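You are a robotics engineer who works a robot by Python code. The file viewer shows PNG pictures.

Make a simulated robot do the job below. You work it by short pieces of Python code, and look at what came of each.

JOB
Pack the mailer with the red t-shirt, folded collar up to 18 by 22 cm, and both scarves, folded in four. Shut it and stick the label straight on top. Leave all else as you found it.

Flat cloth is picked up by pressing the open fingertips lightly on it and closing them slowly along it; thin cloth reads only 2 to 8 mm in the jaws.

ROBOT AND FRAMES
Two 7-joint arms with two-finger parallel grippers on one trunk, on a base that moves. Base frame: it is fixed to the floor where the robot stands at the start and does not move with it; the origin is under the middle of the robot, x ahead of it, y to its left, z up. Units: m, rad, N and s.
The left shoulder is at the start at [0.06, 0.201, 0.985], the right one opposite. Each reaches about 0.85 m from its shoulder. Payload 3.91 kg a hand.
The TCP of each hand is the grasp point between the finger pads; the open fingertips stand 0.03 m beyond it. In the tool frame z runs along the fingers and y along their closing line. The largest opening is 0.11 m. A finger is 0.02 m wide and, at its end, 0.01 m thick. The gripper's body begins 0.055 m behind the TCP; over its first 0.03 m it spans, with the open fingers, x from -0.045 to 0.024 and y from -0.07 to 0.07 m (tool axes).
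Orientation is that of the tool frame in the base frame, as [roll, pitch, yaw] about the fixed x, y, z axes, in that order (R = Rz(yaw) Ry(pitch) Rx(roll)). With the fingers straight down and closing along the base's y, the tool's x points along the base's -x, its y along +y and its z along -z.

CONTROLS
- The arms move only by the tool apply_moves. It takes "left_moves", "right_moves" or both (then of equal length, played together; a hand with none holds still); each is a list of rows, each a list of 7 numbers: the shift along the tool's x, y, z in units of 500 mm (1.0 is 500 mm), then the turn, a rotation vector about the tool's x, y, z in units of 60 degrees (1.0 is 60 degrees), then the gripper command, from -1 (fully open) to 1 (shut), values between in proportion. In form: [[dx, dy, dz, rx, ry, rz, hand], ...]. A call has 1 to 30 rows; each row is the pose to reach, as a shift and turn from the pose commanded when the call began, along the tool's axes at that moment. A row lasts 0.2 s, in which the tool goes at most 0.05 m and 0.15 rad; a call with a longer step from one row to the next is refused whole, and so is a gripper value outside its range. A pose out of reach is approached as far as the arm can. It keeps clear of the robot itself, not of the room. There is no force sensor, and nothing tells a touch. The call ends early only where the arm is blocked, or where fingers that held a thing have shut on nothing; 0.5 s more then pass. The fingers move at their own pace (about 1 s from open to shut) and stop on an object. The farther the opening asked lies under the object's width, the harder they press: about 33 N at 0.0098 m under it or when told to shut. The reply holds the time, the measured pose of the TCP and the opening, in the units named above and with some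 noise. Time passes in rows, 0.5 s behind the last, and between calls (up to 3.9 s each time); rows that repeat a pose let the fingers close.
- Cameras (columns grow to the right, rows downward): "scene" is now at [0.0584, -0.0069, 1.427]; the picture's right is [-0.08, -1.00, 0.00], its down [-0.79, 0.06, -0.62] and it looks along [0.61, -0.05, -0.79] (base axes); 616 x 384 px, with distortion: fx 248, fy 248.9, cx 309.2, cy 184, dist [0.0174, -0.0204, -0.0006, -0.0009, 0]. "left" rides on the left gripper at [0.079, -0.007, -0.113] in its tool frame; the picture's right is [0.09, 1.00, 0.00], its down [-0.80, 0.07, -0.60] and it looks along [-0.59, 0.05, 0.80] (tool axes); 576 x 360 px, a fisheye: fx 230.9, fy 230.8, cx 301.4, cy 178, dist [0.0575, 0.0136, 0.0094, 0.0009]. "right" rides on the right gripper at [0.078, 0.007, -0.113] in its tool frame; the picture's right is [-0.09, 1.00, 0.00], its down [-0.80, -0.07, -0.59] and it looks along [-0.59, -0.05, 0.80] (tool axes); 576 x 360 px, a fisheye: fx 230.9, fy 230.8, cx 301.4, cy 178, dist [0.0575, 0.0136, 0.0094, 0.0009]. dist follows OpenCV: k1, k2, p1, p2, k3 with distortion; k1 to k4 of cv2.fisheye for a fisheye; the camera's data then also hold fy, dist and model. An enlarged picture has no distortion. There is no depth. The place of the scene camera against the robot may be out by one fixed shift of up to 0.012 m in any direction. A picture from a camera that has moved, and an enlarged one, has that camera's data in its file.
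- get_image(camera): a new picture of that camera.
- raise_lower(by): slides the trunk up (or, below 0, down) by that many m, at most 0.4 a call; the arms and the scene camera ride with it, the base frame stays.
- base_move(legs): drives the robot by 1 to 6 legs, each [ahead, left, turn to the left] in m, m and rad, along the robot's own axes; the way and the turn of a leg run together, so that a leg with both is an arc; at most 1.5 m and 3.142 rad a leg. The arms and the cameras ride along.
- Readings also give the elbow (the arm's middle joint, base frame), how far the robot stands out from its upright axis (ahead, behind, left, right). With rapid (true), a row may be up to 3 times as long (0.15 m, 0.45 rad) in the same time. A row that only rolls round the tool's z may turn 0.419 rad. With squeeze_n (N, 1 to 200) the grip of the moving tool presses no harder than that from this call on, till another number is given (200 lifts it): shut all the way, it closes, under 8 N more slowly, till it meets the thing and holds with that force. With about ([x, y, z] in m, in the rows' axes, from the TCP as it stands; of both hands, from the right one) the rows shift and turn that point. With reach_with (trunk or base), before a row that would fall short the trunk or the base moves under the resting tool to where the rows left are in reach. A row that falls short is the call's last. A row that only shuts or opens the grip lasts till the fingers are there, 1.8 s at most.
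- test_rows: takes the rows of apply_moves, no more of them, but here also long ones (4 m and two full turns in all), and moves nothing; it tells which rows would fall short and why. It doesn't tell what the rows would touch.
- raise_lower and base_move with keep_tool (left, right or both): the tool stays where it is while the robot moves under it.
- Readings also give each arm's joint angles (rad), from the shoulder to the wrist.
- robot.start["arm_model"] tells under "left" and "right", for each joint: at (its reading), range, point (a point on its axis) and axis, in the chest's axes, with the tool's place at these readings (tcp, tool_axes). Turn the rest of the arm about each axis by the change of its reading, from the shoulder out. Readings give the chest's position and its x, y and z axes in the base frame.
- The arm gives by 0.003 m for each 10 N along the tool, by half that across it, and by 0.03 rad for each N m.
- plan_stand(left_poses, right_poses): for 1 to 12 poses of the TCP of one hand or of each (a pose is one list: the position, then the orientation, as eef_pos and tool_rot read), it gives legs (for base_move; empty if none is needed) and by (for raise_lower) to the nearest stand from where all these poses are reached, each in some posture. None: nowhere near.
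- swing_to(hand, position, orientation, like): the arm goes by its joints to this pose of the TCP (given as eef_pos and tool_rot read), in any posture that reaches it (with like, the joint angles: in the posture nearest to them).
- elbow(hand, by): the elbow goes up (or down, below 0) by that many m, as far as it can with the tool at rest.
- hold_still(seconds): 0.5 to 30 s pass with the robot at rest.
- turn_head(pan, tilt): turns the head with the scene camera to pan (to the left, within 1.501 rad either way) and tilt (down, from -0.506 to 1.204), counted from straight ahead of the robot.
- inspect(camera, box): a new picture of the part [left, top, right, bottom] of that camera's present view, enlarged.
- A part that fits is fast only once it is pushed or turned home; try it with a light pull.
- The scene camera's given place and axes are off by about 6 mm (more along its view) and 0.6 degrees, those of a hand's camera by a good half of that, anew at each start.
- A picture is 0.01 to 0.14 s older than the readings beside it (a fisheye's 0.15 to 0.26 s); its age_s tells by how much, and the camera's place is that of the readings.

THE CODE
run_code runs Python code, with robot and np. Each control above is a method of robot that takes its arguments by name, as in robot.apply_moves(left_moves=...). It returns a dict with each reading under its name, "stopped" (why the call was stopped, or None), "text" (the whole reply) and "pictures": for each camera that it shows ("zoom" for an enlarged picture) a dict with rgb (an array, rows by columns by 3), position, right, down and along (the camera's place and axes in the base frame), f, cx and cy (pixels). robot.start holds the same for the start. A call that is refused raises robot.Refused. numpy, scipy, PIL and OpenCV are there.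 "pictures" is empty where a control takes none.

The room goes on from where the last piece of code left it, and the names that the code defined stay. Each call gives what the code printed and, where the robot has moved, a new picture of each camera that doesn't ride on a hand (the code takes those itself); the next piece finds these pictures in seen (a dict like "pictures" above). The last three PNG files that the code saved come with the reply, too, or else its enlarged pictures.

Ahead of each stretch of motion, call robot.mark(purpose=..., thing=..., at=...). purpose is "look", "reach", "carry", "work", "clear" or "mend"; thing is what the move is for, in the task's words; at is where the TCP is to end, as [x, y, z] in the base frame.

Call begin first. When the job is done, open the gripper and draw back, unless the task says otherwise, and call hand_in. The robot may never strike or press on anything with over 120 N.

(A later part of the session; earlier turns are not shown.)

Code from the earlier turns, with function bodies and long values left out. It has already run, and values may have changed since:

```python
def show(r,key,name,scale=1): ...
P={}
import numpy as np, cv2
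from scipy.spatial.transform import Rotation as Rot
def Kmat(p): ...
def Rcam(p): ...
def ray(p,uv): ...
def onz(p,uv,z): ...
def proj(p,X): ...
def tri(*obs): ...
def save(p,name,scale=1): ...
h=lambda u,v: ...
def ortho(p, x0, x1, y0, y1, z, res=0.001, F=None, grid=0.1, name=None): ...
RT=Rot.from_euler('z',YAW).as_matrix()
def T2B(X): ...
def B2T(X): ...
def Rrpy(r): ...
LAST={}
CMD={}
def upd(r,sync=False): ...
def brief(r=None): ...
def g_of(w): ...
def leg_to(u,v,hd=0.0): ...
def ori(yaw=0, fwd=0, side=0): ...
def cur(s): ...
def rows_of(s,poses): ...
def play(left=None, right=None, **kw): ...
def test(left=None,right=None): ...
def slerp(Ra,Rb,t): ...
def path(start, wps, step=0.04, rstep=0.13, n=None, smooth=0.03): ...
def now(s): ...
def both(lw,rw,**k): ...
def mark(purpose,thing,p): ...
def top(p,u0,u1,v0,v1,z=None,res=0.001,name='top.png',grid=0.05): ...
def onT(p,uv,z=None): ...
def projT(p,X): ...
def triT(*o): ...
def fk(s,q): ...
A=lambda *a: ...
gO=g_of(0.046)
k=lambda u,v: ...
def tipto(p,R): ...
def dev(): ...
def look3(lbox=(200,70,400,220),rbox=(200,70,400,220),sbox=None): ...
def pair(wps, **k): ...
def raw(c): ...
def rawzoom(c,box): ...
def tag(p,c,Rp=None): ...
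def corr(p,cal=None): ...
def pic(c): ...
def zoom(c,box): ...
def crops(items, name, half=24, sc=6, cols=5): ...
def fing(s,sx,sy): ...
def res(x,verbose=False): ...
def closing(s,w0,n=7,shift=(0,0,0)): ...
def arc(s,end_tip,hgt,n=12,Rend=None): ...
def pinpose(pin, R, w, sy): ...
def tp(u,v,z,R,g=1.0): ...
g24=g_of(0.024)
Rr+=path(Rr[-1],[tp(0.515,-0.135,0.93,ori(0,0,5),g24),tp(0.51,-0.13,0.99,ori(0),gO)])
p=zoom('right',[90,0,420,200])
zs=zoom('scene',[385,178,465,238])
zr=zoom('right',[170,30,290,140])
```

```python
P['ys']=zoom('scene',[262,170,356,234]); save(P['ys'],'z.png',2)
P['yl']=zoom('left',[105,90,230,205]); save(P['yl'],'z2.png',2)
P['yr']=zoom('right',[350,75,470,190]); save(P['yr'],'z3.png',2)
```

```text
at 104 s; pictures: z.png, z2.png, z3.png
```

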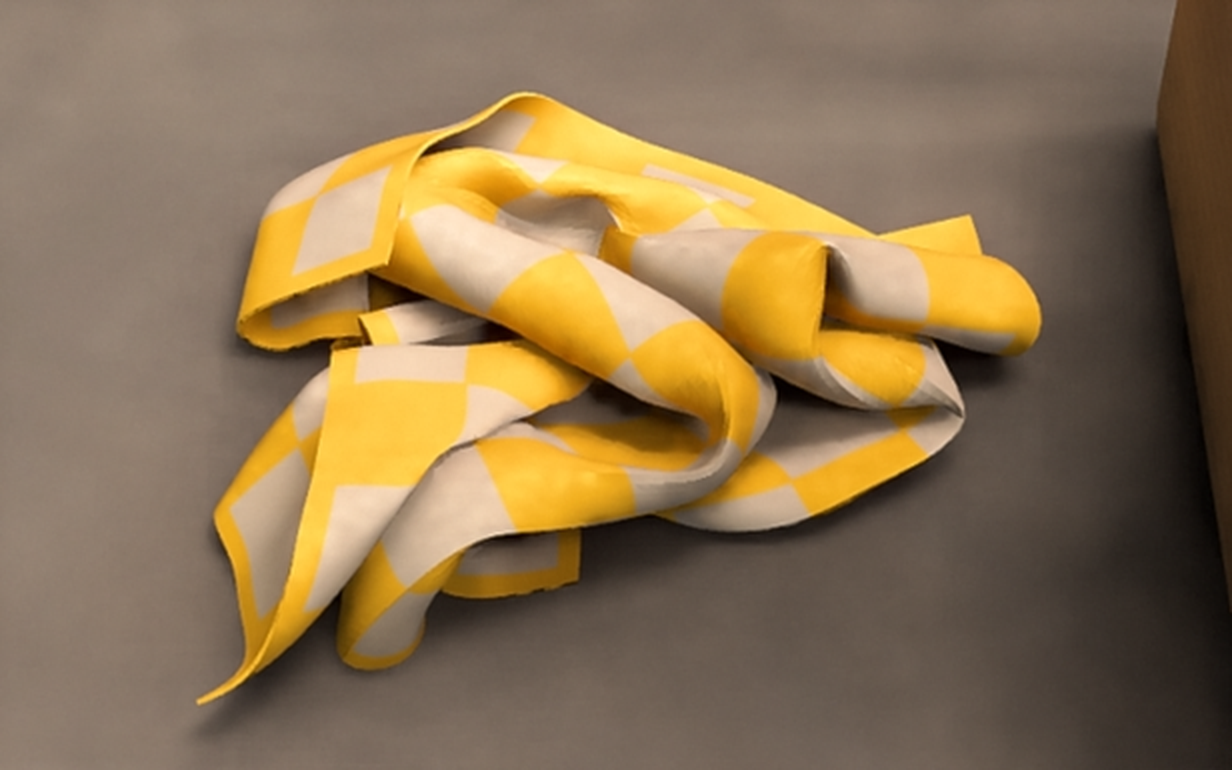

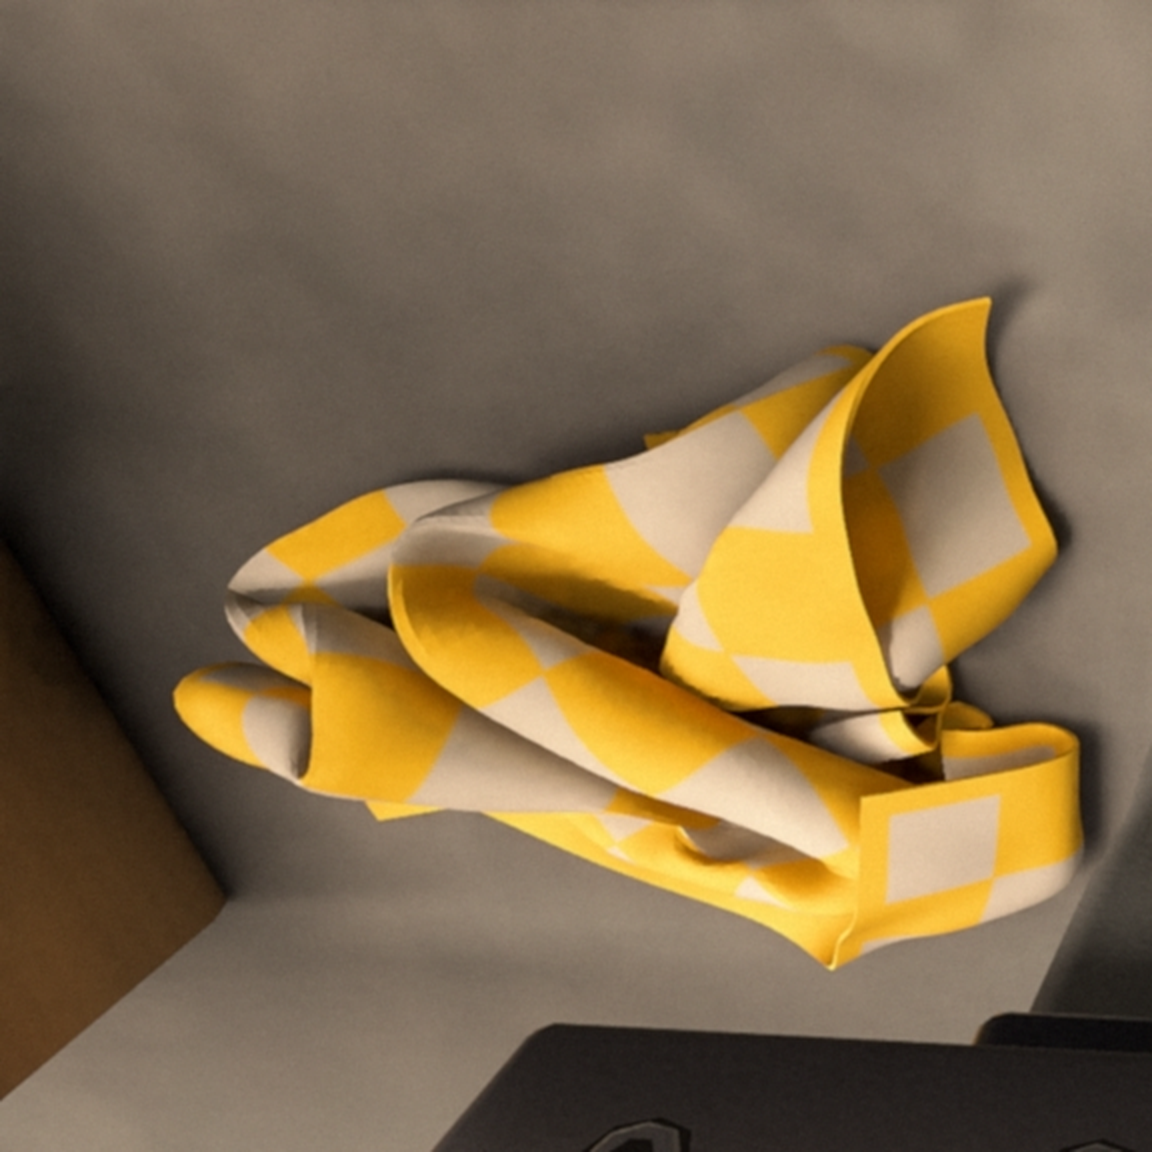

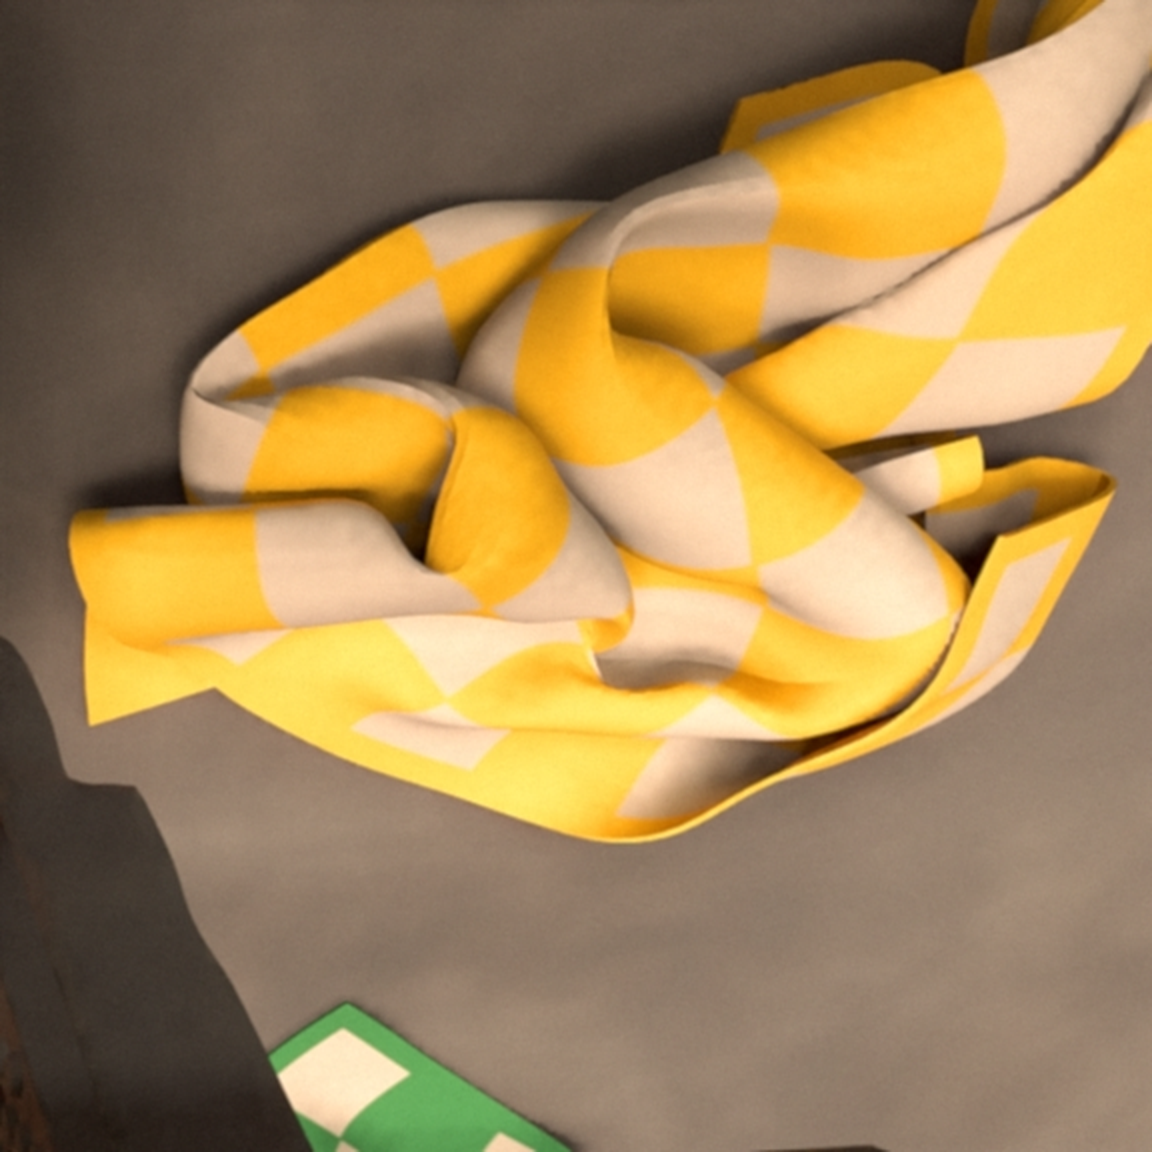

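```python
P['gs']=zoom('scene',[270,120,344,174]); save(P['gs'],'z.png',2)
a=top(P['ys'],0.44,0.68,-0.08,0.18,z=0.815,res=0.0004,grid=0.02,name=None); b=top(P['gs'],0.70,0.94,-0.06,0.20,z=0.806,res=0.0004,grid=0.02,name=None)
save(np.hstack([a,b]),'top.png')
```

```text
Traceback (most recent call last):
  File "code44", line 4, in <module>
    save(np.hstack([a,b]),'top.png')
         ~~~~~~~~~^^^^^^^
ValueError: all the input array dimensions except for the concatenation axis must match exactly, but along dimension 0, the array at index 0 has size 601 and the array at index 1 has size 600
at 104 s; pictures: z.png
```

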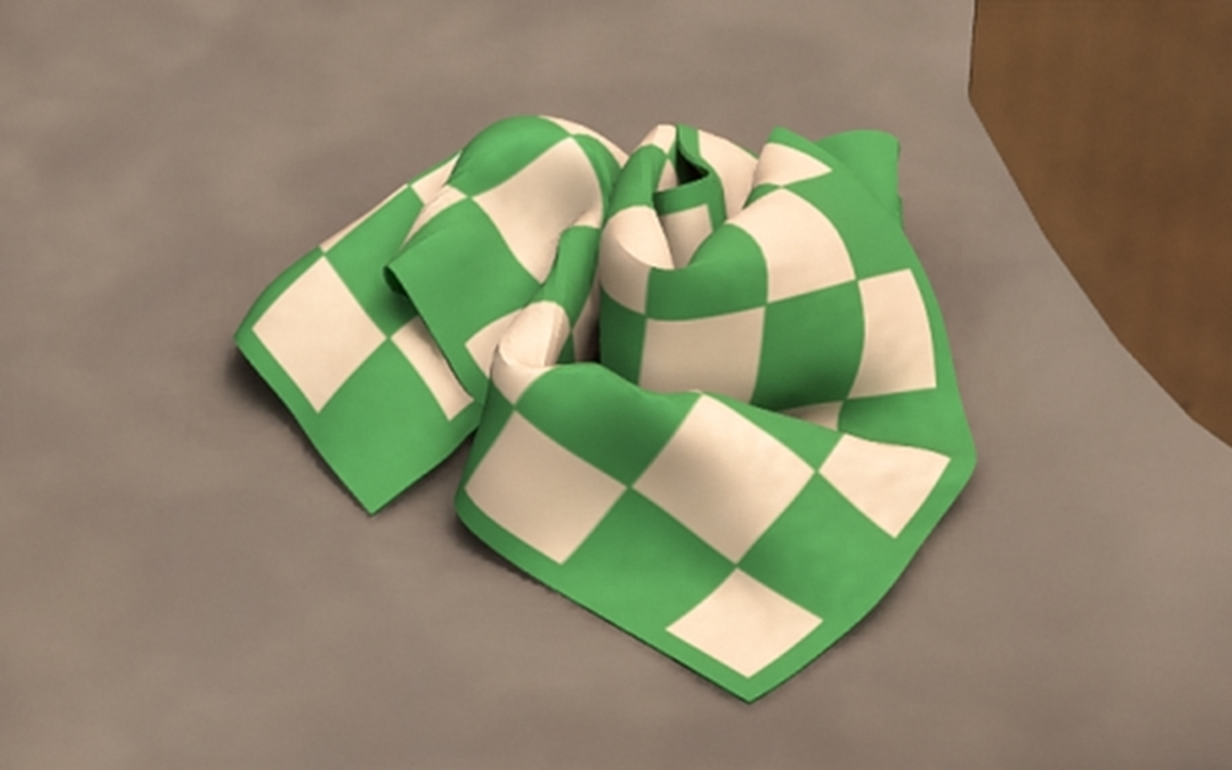

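```python
def hs(*ims):
    H=max(a.shape[0] for a in ims); return np.hstack([np.pad(a,((0,H-a.shape[0]),(0,0),(0,0))) for a in ims])
ys,yl,yr,gs=P['ys'],P['yl'],P['yr'],P['gs']
for nm,o in (('W1 tip',[(ys,(388,264)),(yl,(862,797)),(yr,(999,536))]),
 ('W1 sq a',[(ys,(370,249)),(yl,(891,815)),(yr,(1004,567))]),
 ('W1 sq b',[(ys,(292,276)),(yl,(1001,795)),(yr,(1069,538))]),
 ('W1 sq c',[(ys,(316,196)),(yl,(994,876)),(yr,(1022,640))]),
 ('W1 sq d',[(ys,(392,166)),(yl,(887,901)),(yr,(946,690))]),
 ('W1 bend',[(ys,(238,325)),(yl,(1076,745)),(yr,(1114,483))]),
 ('peak',[(ys,(527,94)),(yl,(832,968)),(yr,(622,842))]),
 ('Y1 tip',[(ys,(198,704)),(yl,(989,298))]),
 ('Y1 low sq a',[(ys,(260,620)),(yl,(977,414))]),
 ('Y1 low sq b',[(ys,(231,508)),(yl,(1031,541))]),
 ('Y1 low bend',[(ys,(215,515)),(yl,(1057,547))]),
 ('Y1 up sq a',[(ys,(307,612)),(yl,(838,398))]),
 ('Y1 up sq b',[(ys,(335,485)),(yl,(811,533))]),
 ('Y1 up sq c',[(ys,(355,381)),(yl,(852,662)),(yr,(1126,326))]),
 ('cross',[(ys,(466,383)),(yl,(730,654)),(yr,(960,339))]),
 ('cross2',[(ys,(630,356)),(yl,(544,677)),(yr,(718,401))]),
 ('Y2 tip',[(ys,(970,216)),(yl,(380,820)),(yr,(90,726))]),
 ('W2 tip',[(ys,(578,582)),(yl,(644,436)),(yr,(739,100))]),
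 ('green W',[(gs,(750,702)),(yr,(348,1003))]),
 ('green W sq',[(gs,(748,677)),(yr,(343,1028))]),
 ('green W sq2',[(gs,(737,566)),(yr,(341,1137))]),
 ):
    print(nm,triT(*[(p,h(*uv)) for p,uv in o]))
print(onT(gs,[h(750,702),h(373,516),h(737,566),h(630,486),h(818,470),h(565,564),h(667,629),h(822,621),h(319,413),h(390,337),h(451,420)],0.802))
save(hs(a,b),'top.png')
```

```text
W1 tip (array([0.5678, 0.1097, 0.8392]), [0.0011, 0.0009, 0.0013])
W1 sq a (array([0.5744, 0.1144, 0.8373]), [0.0013, 0.0009, 0.001])
W1 sq b (array([0.5761, 0.1352, 0.8242]), [0.0013, 0.001, 0.0011])
W1 sq c (array([0.5963, 0.1309, 0.8296]), [0.0013, 0.0015, 0.0027])
W1 sq d (array([0.5973, 0.1099, 0.8415]), [0.0011, 0.0007, 0.0012])
W1 bend (array([0.5707, 0.1501, 0.8105]), [0.0011, 0.0008, 0.0006])
peak (array([0.6448, 0.0754, 0.8151]), [0.0027, 0.0016, 0.002])
Y1 tip (array([0.4576, 0.1506, 0.8176]), [0.0007, 0.0007])
Y1 low sq a (array([0.4862, 0.1394, 0.8072]), [0.0008, 0.0008])
Y1 low sq b (array([0.5137, 0.1482, 0.8129]), [0.0001, 0.0001])
Y1 low bend (array([0.5159, 0.1525, 0.8083]), [0.0011, 0.0011])
Y1 up sq a (array([0.4728, 0.1247, 0.8347]), [0.0018, 0.0018])
Y1 up sq b (array([0.497 , 0.1191, 0.8483]), [0.0005, 0.0005])
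Y1 up sq c (array([0.5316, 0.1159, 0.8396]), [0.0012, 0.0007, 0.0012])
cross (array([0.5317, 0.0895, 0.8389]), [0.0008, 0.0008, 0.0012])
cross2 (array([0.5376, 0.05  , 0.8421]), [0.0007, 0.0014, 0.0013])
Y2 tip (array([ 0.6127, -0.0415,  0.8015]), [0.0008, 0.0008, 0.001])
W2 tip (array([0.4988, 0.0626, 0.8021]), [0.0011, 0.0009, 0.0011])
green W (array([0.698 , 0.0284, 0.7981]), [0.0005, 0.0005])
green W sq (array([0.7065, 0.0287, 0.7977]), [0.0006, 0.0006])
green W sq2 (array([0.7377, 0.0309, 0.8045]), [0.0006, 0.0006])
[[0.695  0.0286 0.802 ]
 [0.7597 0.122  0.802 ]
 [0.7412 0.0309 0.802 ]
 [0.77   0.0574 0.802 ]
 [0.7755 0.0096 0.802 ]
 [0.7422 0.0735 0.802 ]
 [0.7195 0.0484 0.802 ]
 [0.722  0.0104 0.802 ]
 [0.7979 0.1377 0.802 ]
 [0.8272 0.1206 0.802 ]
 [0.7949 0.1035 0.802 ]]
at 104 s; pictures: top.png
```

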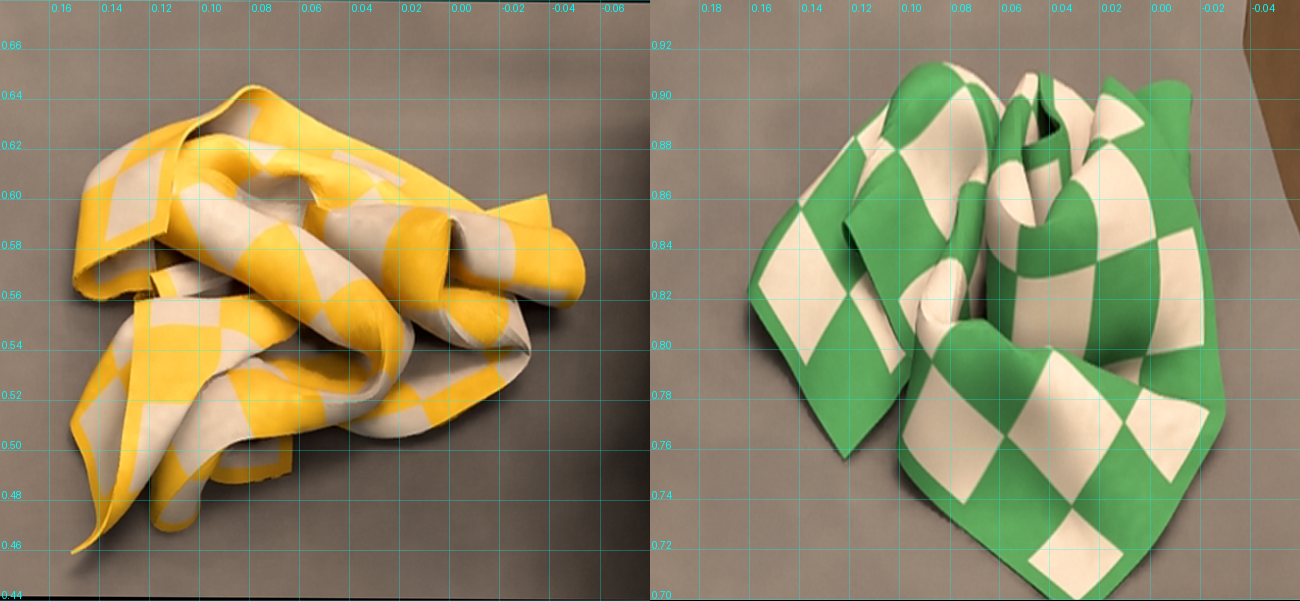

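```python
def unit(a): a=np.array(a,float); return a/np.linalg.norm(a)
def frame(z,y):
    z=unit(z); y=np.array(y,float); y=unit(y-z*(y@z)); return np.stack([np.cross(y,z),y,z],1)
def mk(p,pts,name=None,sc=1):
    im=np.asarray(p['rgb']).astype(np.uint8).copy()
    for X in pts:
        u=projT(p,X); cv2.circle(im,(int(round(u[0])),int(round(u[1]))),2,(0,0,255),-1)
    if name: save(im,name,sc)
    return im
def jaws(tip,R,w):
    return [np.array(tip)+R@A(sx*0.01,sy*w/2,-d) for sx in(-1,0,1) for sy in(-1,1) for d in (0,0.01,0.02)]
RY=frame([0.395,-0.305,-0.866],[0.61,0.79,0]); tY=A(0.472,0.140,0.809); g28=g_of(0.028)
L=path(now('left'),[(tipto(tY-0.11*RY[:,2],RY),RY,g28),(tipto(tY-0.05*RY[:,2],RY),RY,g28)],step=0.03,smooth=0.02)
t=test(L)
if 'every row' in t['text']:
    mark('reach','yellow scarf',tipto(tY,RY)); play(L); brief()
    p=zoom('left',[220,60,380,200]); mk(p,jaws(tY,RY,0.028),'z.png',2)
```

```text
every row is in reach
t 107.5 stopped None
left T [0.4407 0.1642 0.8777] w 0.0286 z [ 0.4  -0.3  -0.87] y [0.61 0.79 0.  ] elb [0.2  0.34 1.3 ] q [-0.24  0.26 -0.05  2.35 -0.5   0.16 -0.05]
right T [ 0.51   -0.131   1.0196] w 0.0459 z [ 0.  0. -1.] y [-0.  1.  0.] elb [ 0.23 -0.25  1.29] q [-0.16  0.33  0.13  1.58 -0.39  1.36  0.38]
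base T [0.0587 0.0486] head 0.003 chest z 0.9842
at 108 s; pictures: scene, z.png
```

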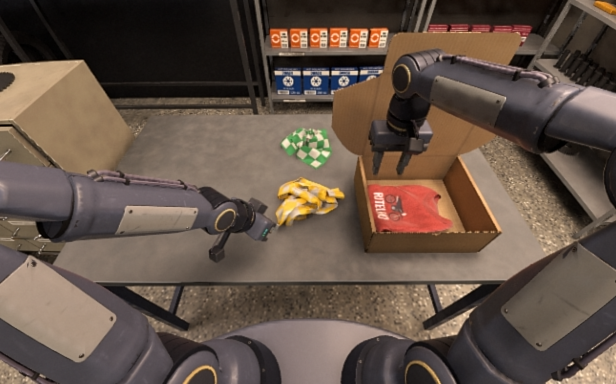

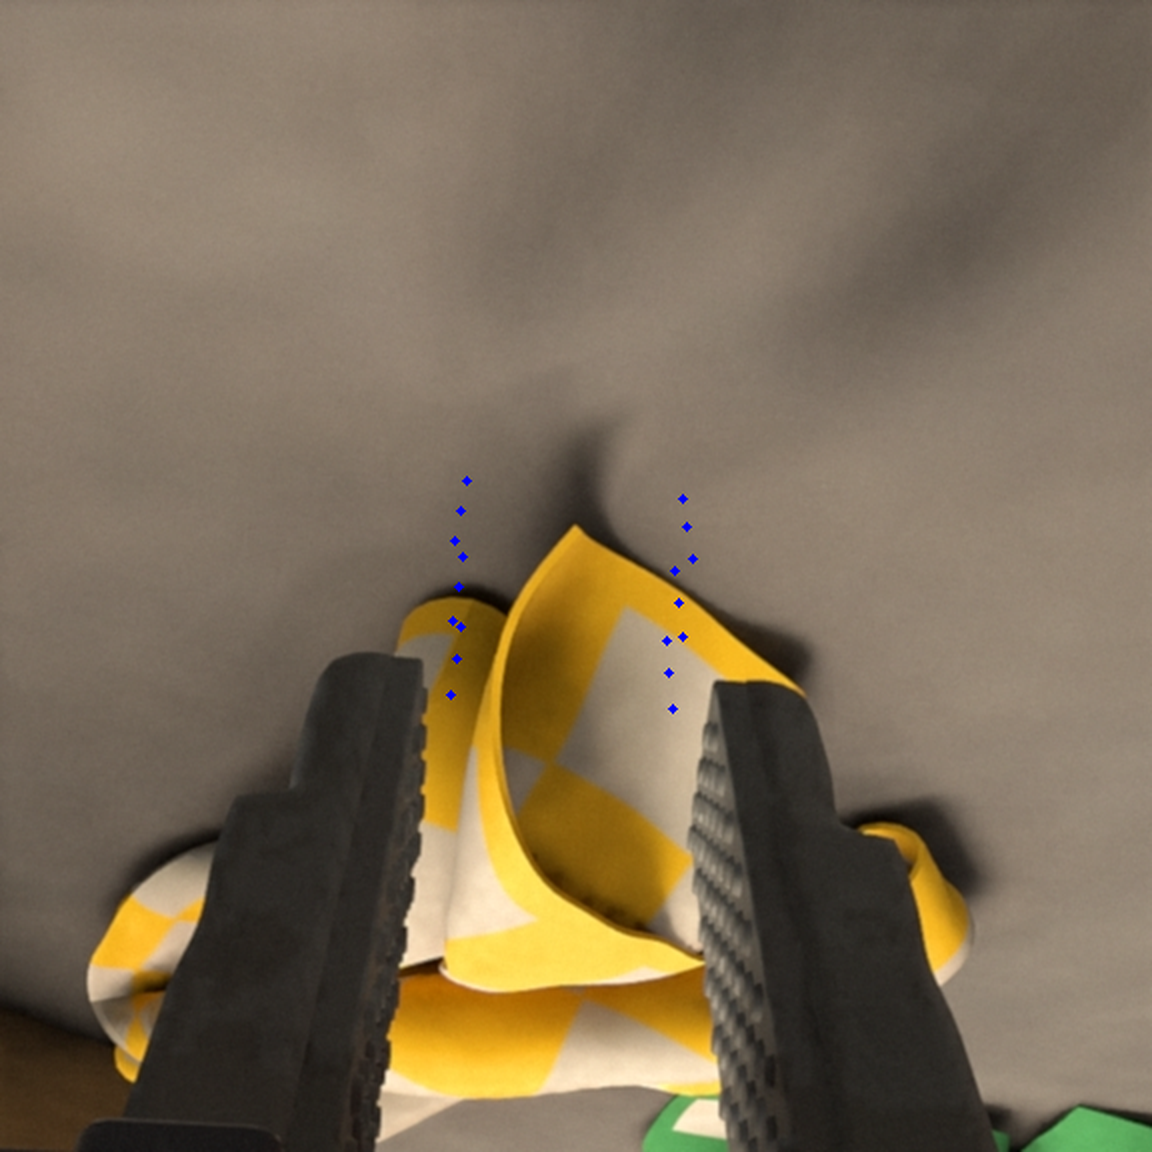

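```python
tY=A(0.4725,0.142,0.809)
L=path(now('left'),[(tipto(tY,RY),RY,g28)],step=0.018)
L+=[(L[-1][0],RY,1.0)]*2
play(L); print(LAST['left_grip_width'])
save(zoom('left',[220,60,380,200]),'z.png',1.5)
```

```text
0.002
at 110 s; pictures: scene, z.png
```

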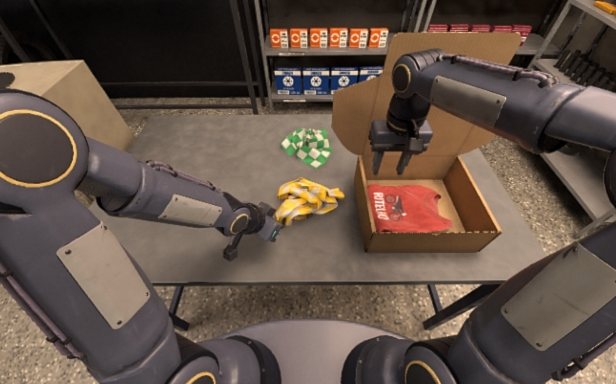

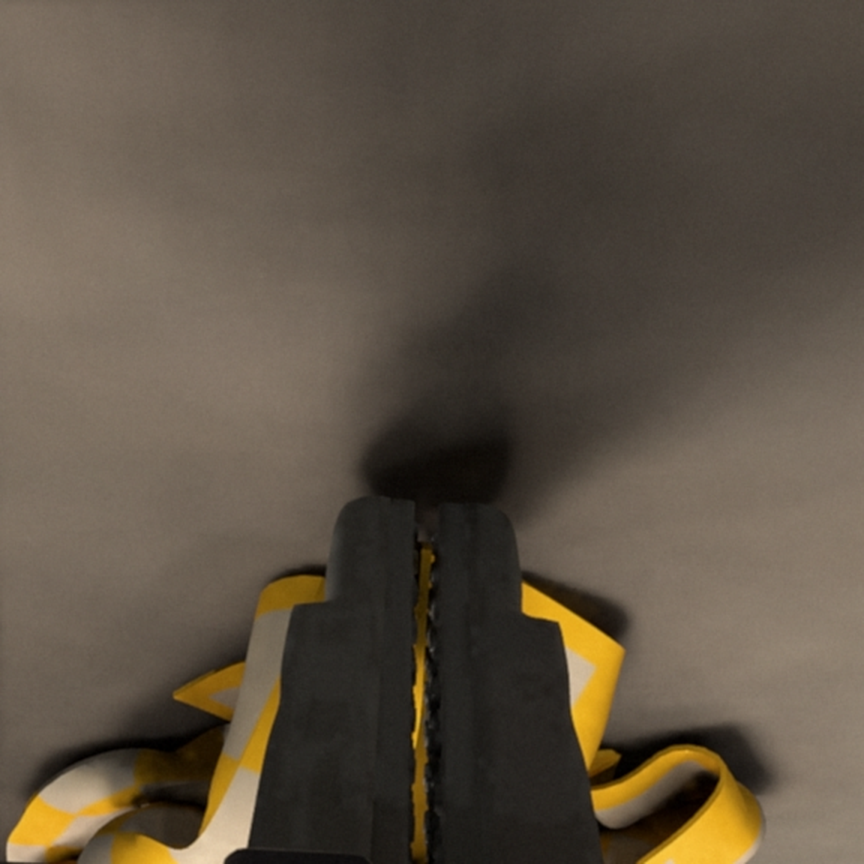

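```python
RH=ori(-90,15,0)
RRw=frame([0.25,0.80,-0.55],[1,0,0])  # right hand pointing left and down, closing along u
print(RRw)
L,Rr=both([tp(0.48,0.14,0.90,ori(-50,15,-12)),tp(0.50,0.17,1.05,ori(-75,15,-5)),tp(0.51,0.22,1.19,RH)],
          [tp(0.50,-0.10,1.01,ori(-45,5,15),gO),tp(0.48,-0.02,1.00,ori(-90,10,40),gO)],step=0.03)
t=test(L,Rr)
```

```text
[[-0.      0.9684  0.2494]
 [ 0.5665 -0.2055  0.798 ]
 [ 0.824   0.1413 -0.5486]]
every row is in reach
at 110 s; pictures: scene
```

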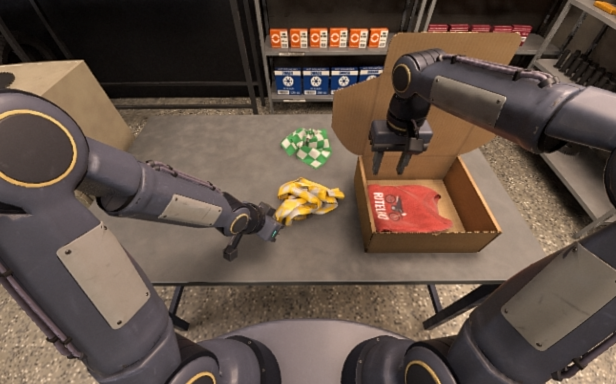

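```python
mark('work','yellow scarf',L[-1][0]); play(L,Rr); brief()
P['a']=zoom('scene',[150,60,350,270]); save(P['a'],'z.png',2)
P['b']=pic('right'); save(P['b'],'z2.png',2)
P['c']=pic('left'); save(P['c'],'z3.png',2)
```

```text
t 113.0 stopped None
left T [0.5017 0.2197 1.2189] w 0.002 z [ 0.26 -0.   -0.97] y [ 0.97 -0.    0.26] elb [0.19 0.35 1.3 ] q [-0.3   0.21  0.26  1.15 -0.49  1.71 -1.15]
right T [ 0.4745 -0.0396  1.0226] w 0.0459 z [ 0.17  0.63 -0.76] y [ 0.98 -0.11  0.13] elb [ 0.17 -0.26  1.3 ] q [-0.13  0.14  0.03  1.92  0.39  0.88  1.54]
base T [0.0587 0.0486] head 0.003 chest z 0.9842
at 114 s; pictures: scene, z.png, z2.png, z3.png
```

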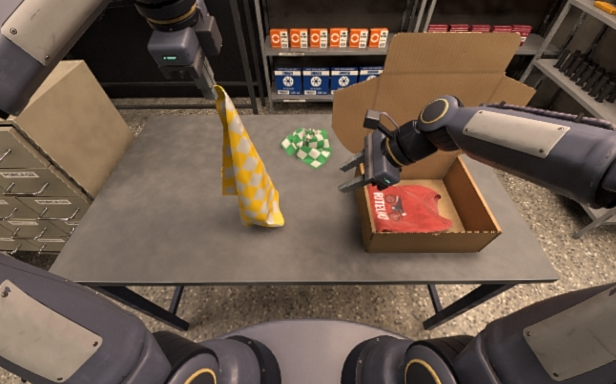

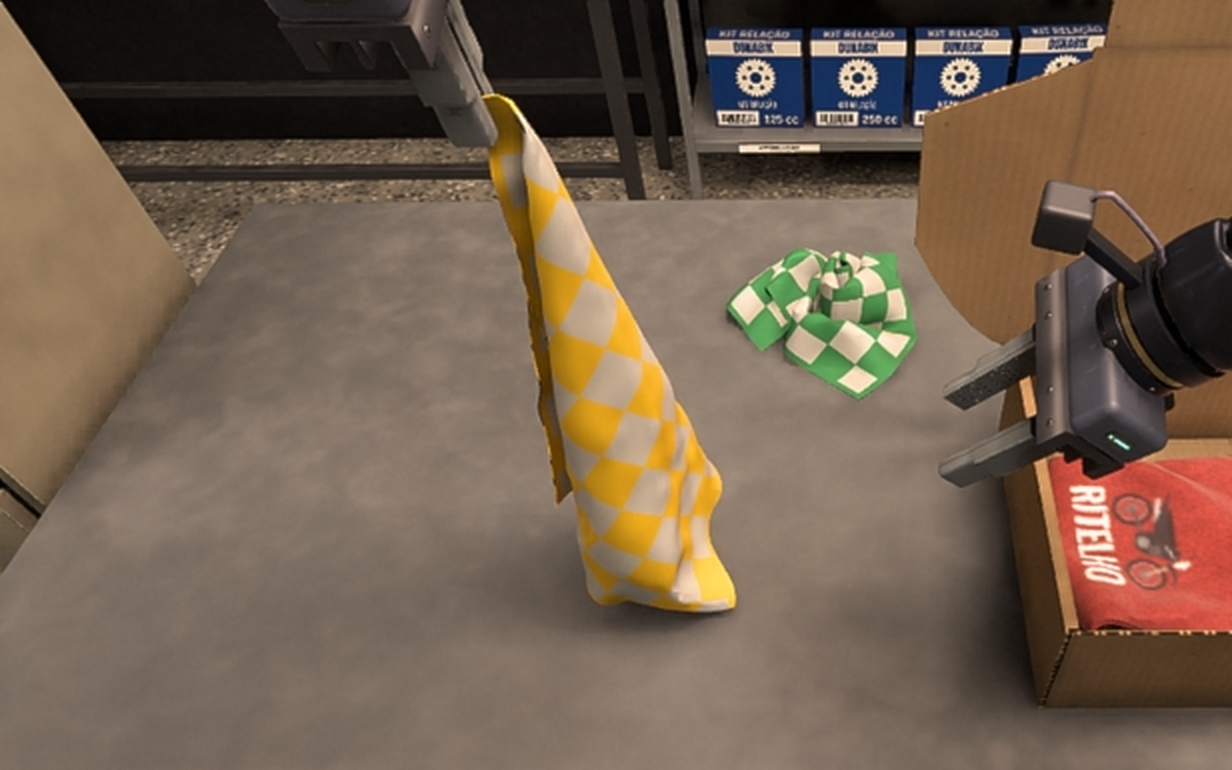

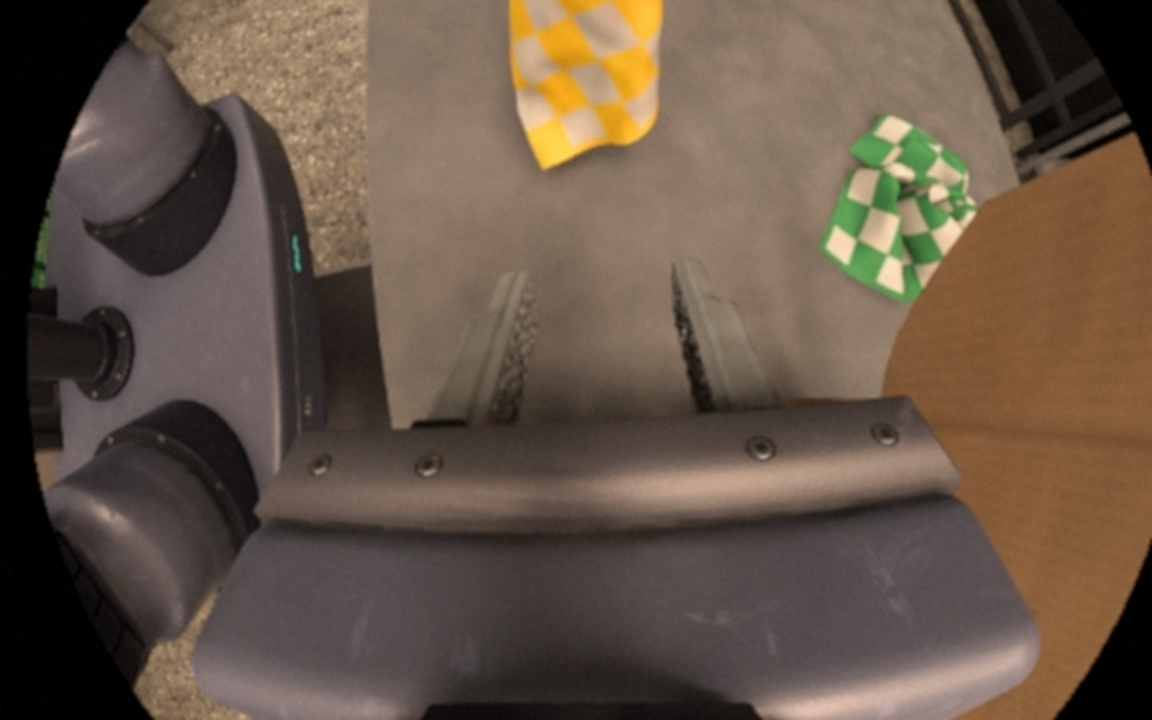

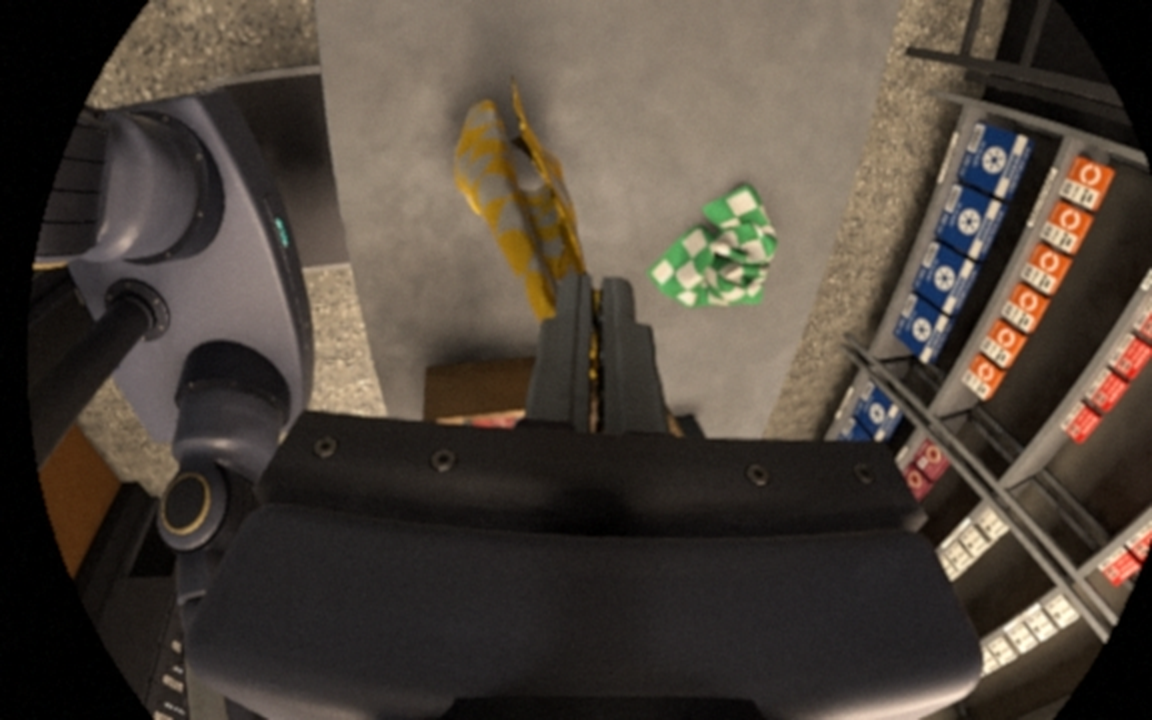

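```python
P['a']=zoom('scene',[205,150,295,235]); save(P['a'],'z.png',2)
P['c']=zoom('left',[205,25,315,170]); save(P['c'],'z3.png',2)
```

```text
at 117 s; pictures: z.png, z3.png
```

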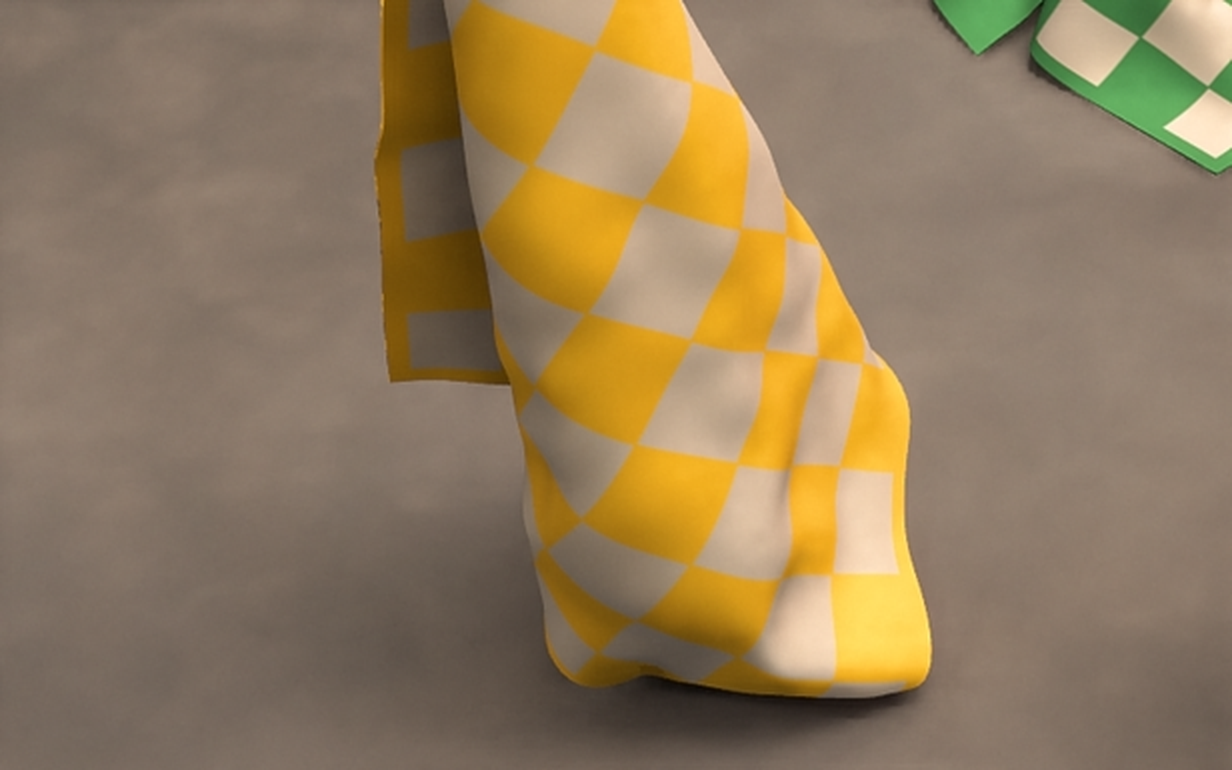

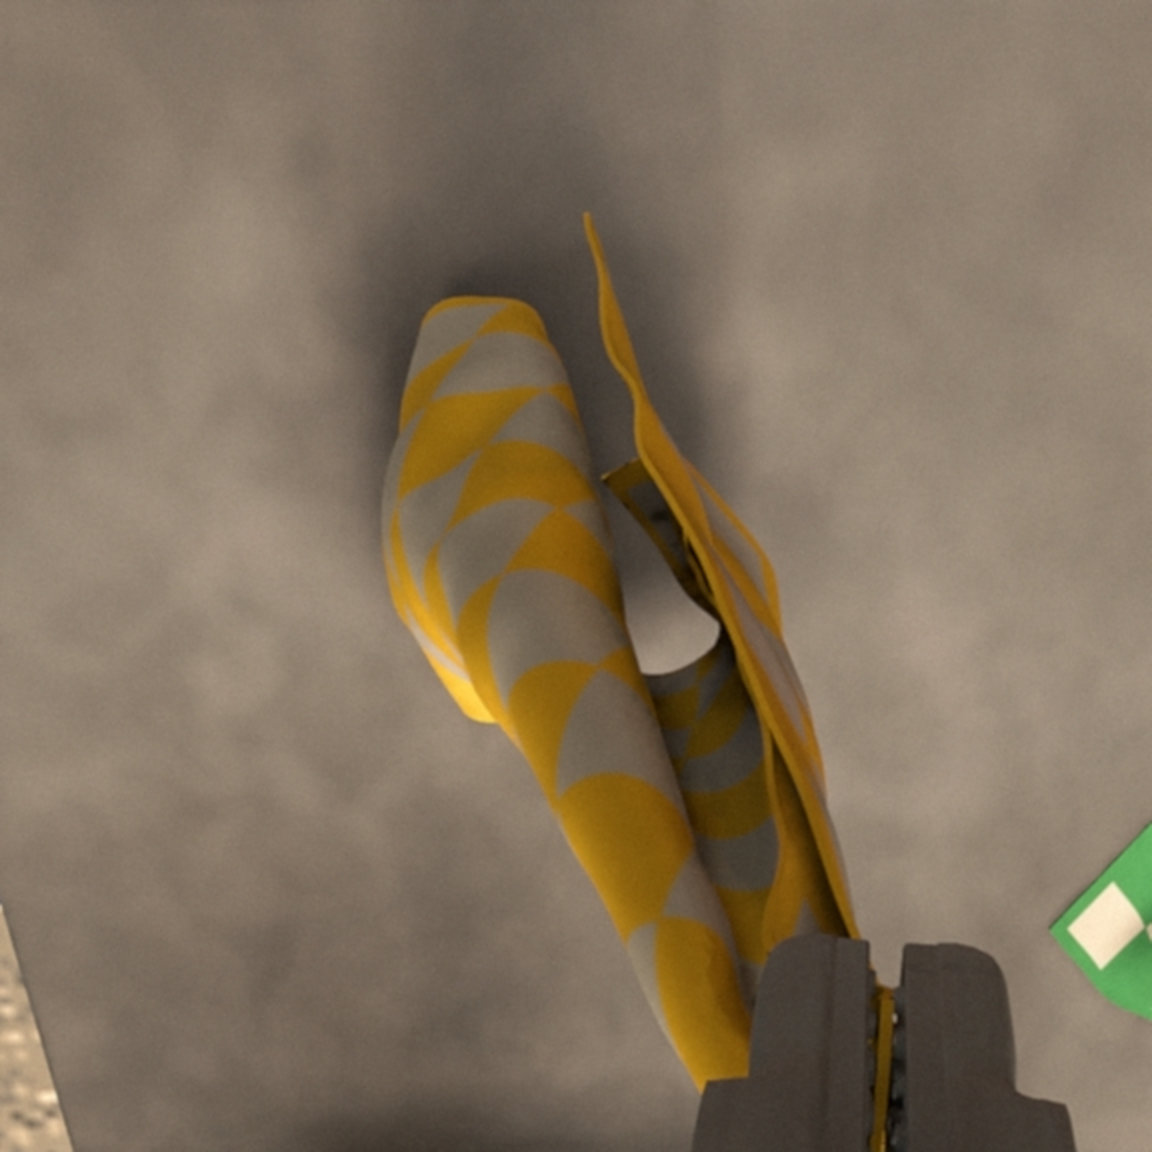

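```python
W,e=triT((P['a'],h(391,381)),(P['c'],h(587,212))); print(W,e)
p,R=cur('left'); tipL=p+0.03*R[:,2]; print(tipL,np.linalg.norm(W-tipL))
print('bottom',triT((P['a'],h(925,685)),(P['b'],h(545,169))))
```

```text
[0.5078 0.2704 0.9184] [0.0008, 0.0008]
[0.51 0.22 1.19] 0.27622854495906124
bottom (array([0.4726, 0.1255, 0.806 ]), [0.0001, 0.0001])
at 117 s; pictures: none, as the robot has not moved
```

```python
RRh=ori(-90,8,75)
L,Rr=both([tp(0.505,0.25,1.225,ori(-45,15,-5)),tp(0.50,0.28,1.225,ori(20,15,-15)),tp(0.50,0.31,1.22,ori(90,8,-30))],
          [tp(0.49,0.07,0.985,ori(-90,8,60),gO),tp(0.49,0.125,0.96,RRh,gO)],step=0.03,rstep=0.12)
print(len(L)); t=test(L,Rr)
if 'every row' in t['text']:
    mark('work','yellow scarf',L[-1][0]); play(L,Rr); brief()
    P['a']=zoom('scene',[130,70,330,260]); save(P['a'],'z.png',2)
    P['b']=pic('right'); save(P['b'],'z2.png',2)
    P['c']=pic('left'); save(P['c'],'z3.png',2)
```

```text
28
left hand would fall short: row 28 (row 28: joint 6 at its end (1 is at the shoulder); short by 0.003 m and 5.69 rad; another posture of the arm reaches the last pose; with reach_with the robot looks for a place from which the rows are in reach)
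at 117 s; pictures: scene
```

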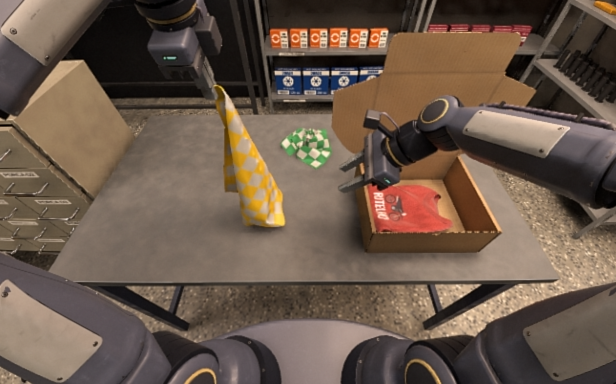

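```python
def rows_of(s,poses):
    p0,Rc=CMD[s]; out=[]; prev=np.zeros(3)
    for p,R,g in poses:
        d=Rc.T@(T2B(p)-p0); rv=Rot.from_matrix(Rc.T@RT@R).as_rotvec(); n=np.linalg.norm(rv)
        if n>1:
            alt=rv*(n-2*np.pi)/n
            if np.linalg.norm(alt-prev)<np.linalg.norm(rv-prev): rv=alt
        prev=rv
        out.append([float(a) for a in list(d/0.5)+list(rv/np.radians(60))]+[float(g)])
    return out
t=test(L,Rr)
if 'every row' in t['text']:
    mark('work','yellow scarf',L[-1][0]); play(L,Rr); brief()
    P['a']=zoom('scene',[130,70,330,260]); save(P['a'],'z.png',2)
    P['b']=pic('right'); save(P['b'],'z2.png',2)
    P['c']=pic('left'); save(P['c'],'z3.png',2)
```

```text
every row is in reach
t 124.0 stopped None
left T [0.4951 0.3242 1.246 ] w 0.002 z [ 0.14 -0.49 -0.86] y [-0.99 -0.07 -0.12] elb [0.19 0.36 1.3 ] q [-0.07  0.2  -0.15  0.91  0.22  1.9   1.59]
right T [0.4861 0.0957 0.9676] w 0.0459 z [ 0.14  0.96 -0.25] y [ 0.99 -0.14  0.04] elb [ 0.31 -0.27  1.24] q [0.13 0.6  0.38 2.03 1.38 0.7  0.6 ]
base T [0.0587 0.0486] head 0.003 chest z 0.9843
at 125 s; pictures: scene, z.png, z2.png, z3.png
```

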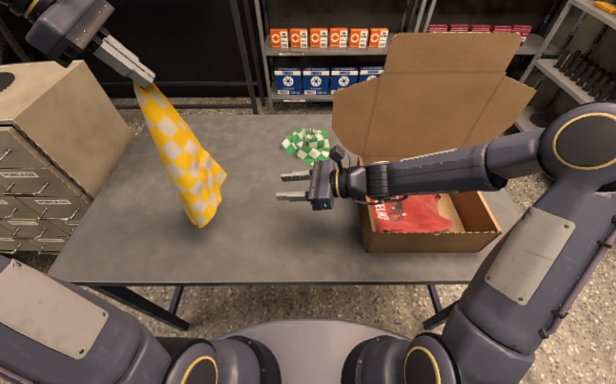

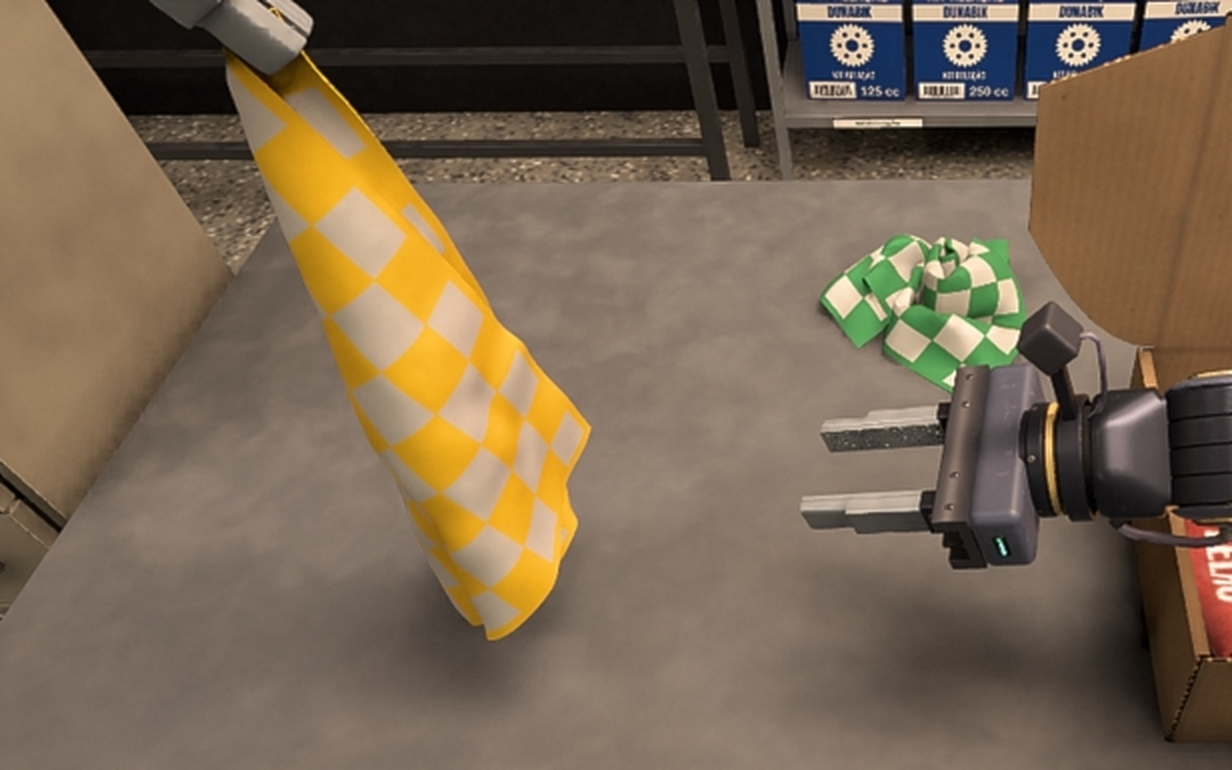

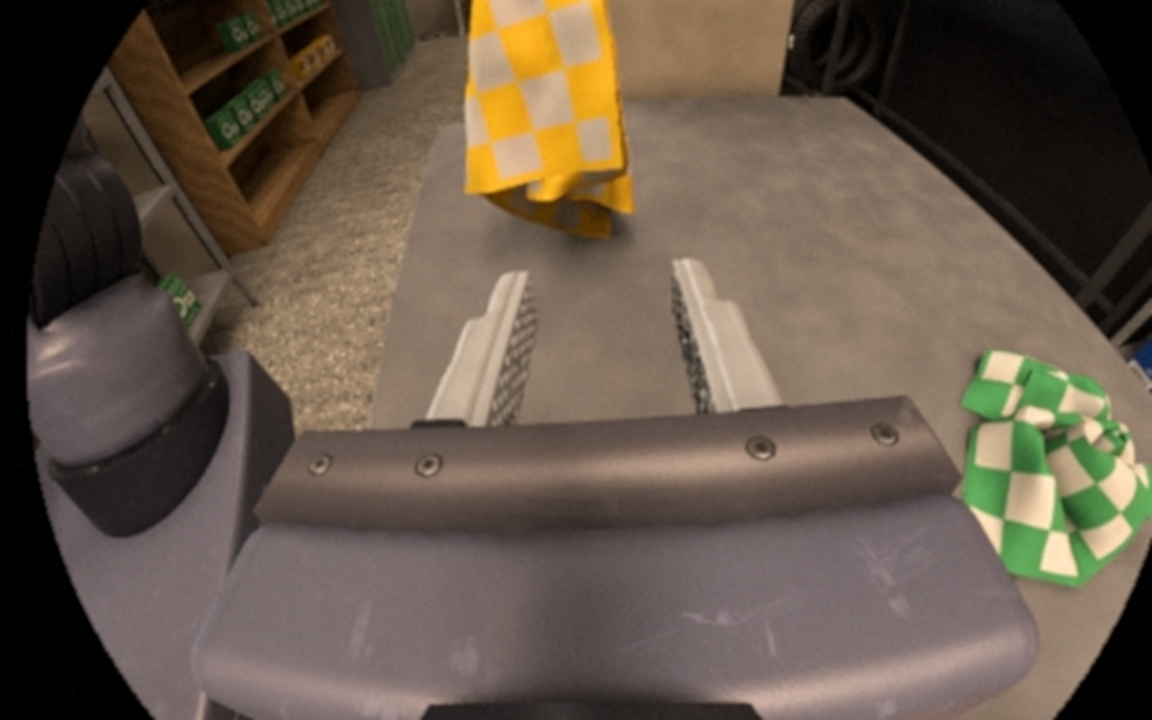

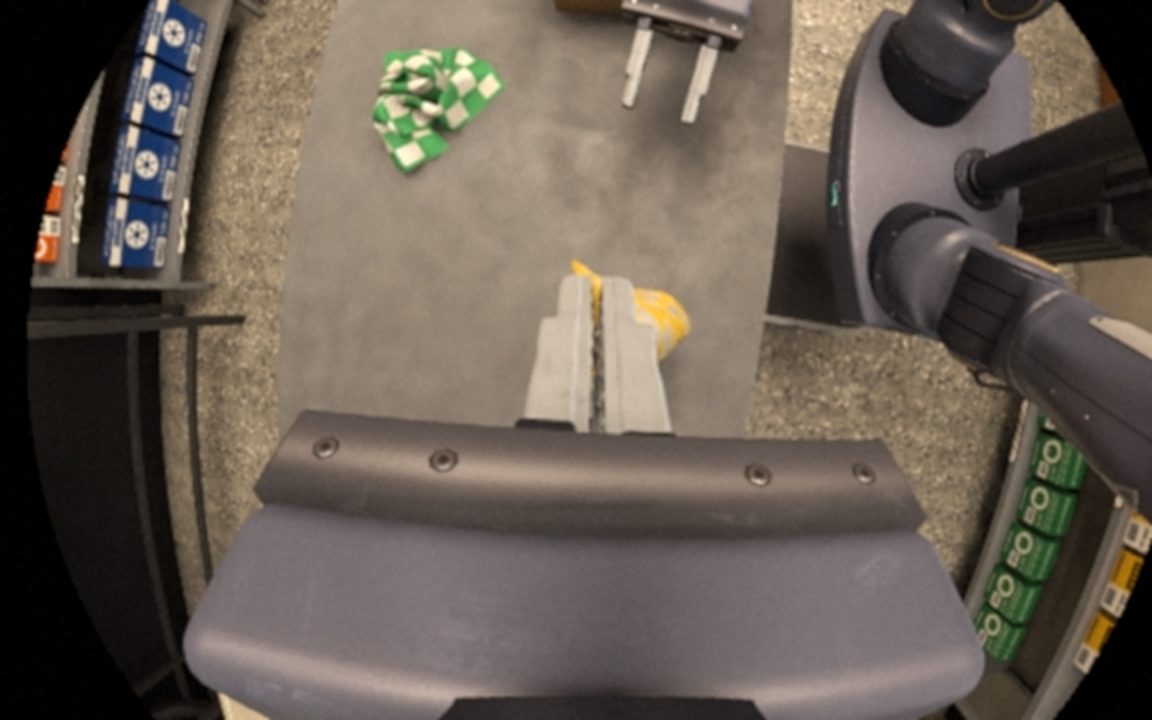

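```python
P['a']=zoom('scene',[170,145,250,235]); save(P['a'],'z.png',2)
P['b']=zoom('right',[215,0,345,130]); save(P['b'],'z2.png',2)
P['c']=zoom('left',[260,105,360,190]); save(P['c'],'z3.png',1.5)
```

```text
at 129 s; pictures: z.png, z2.png, z3.png
```

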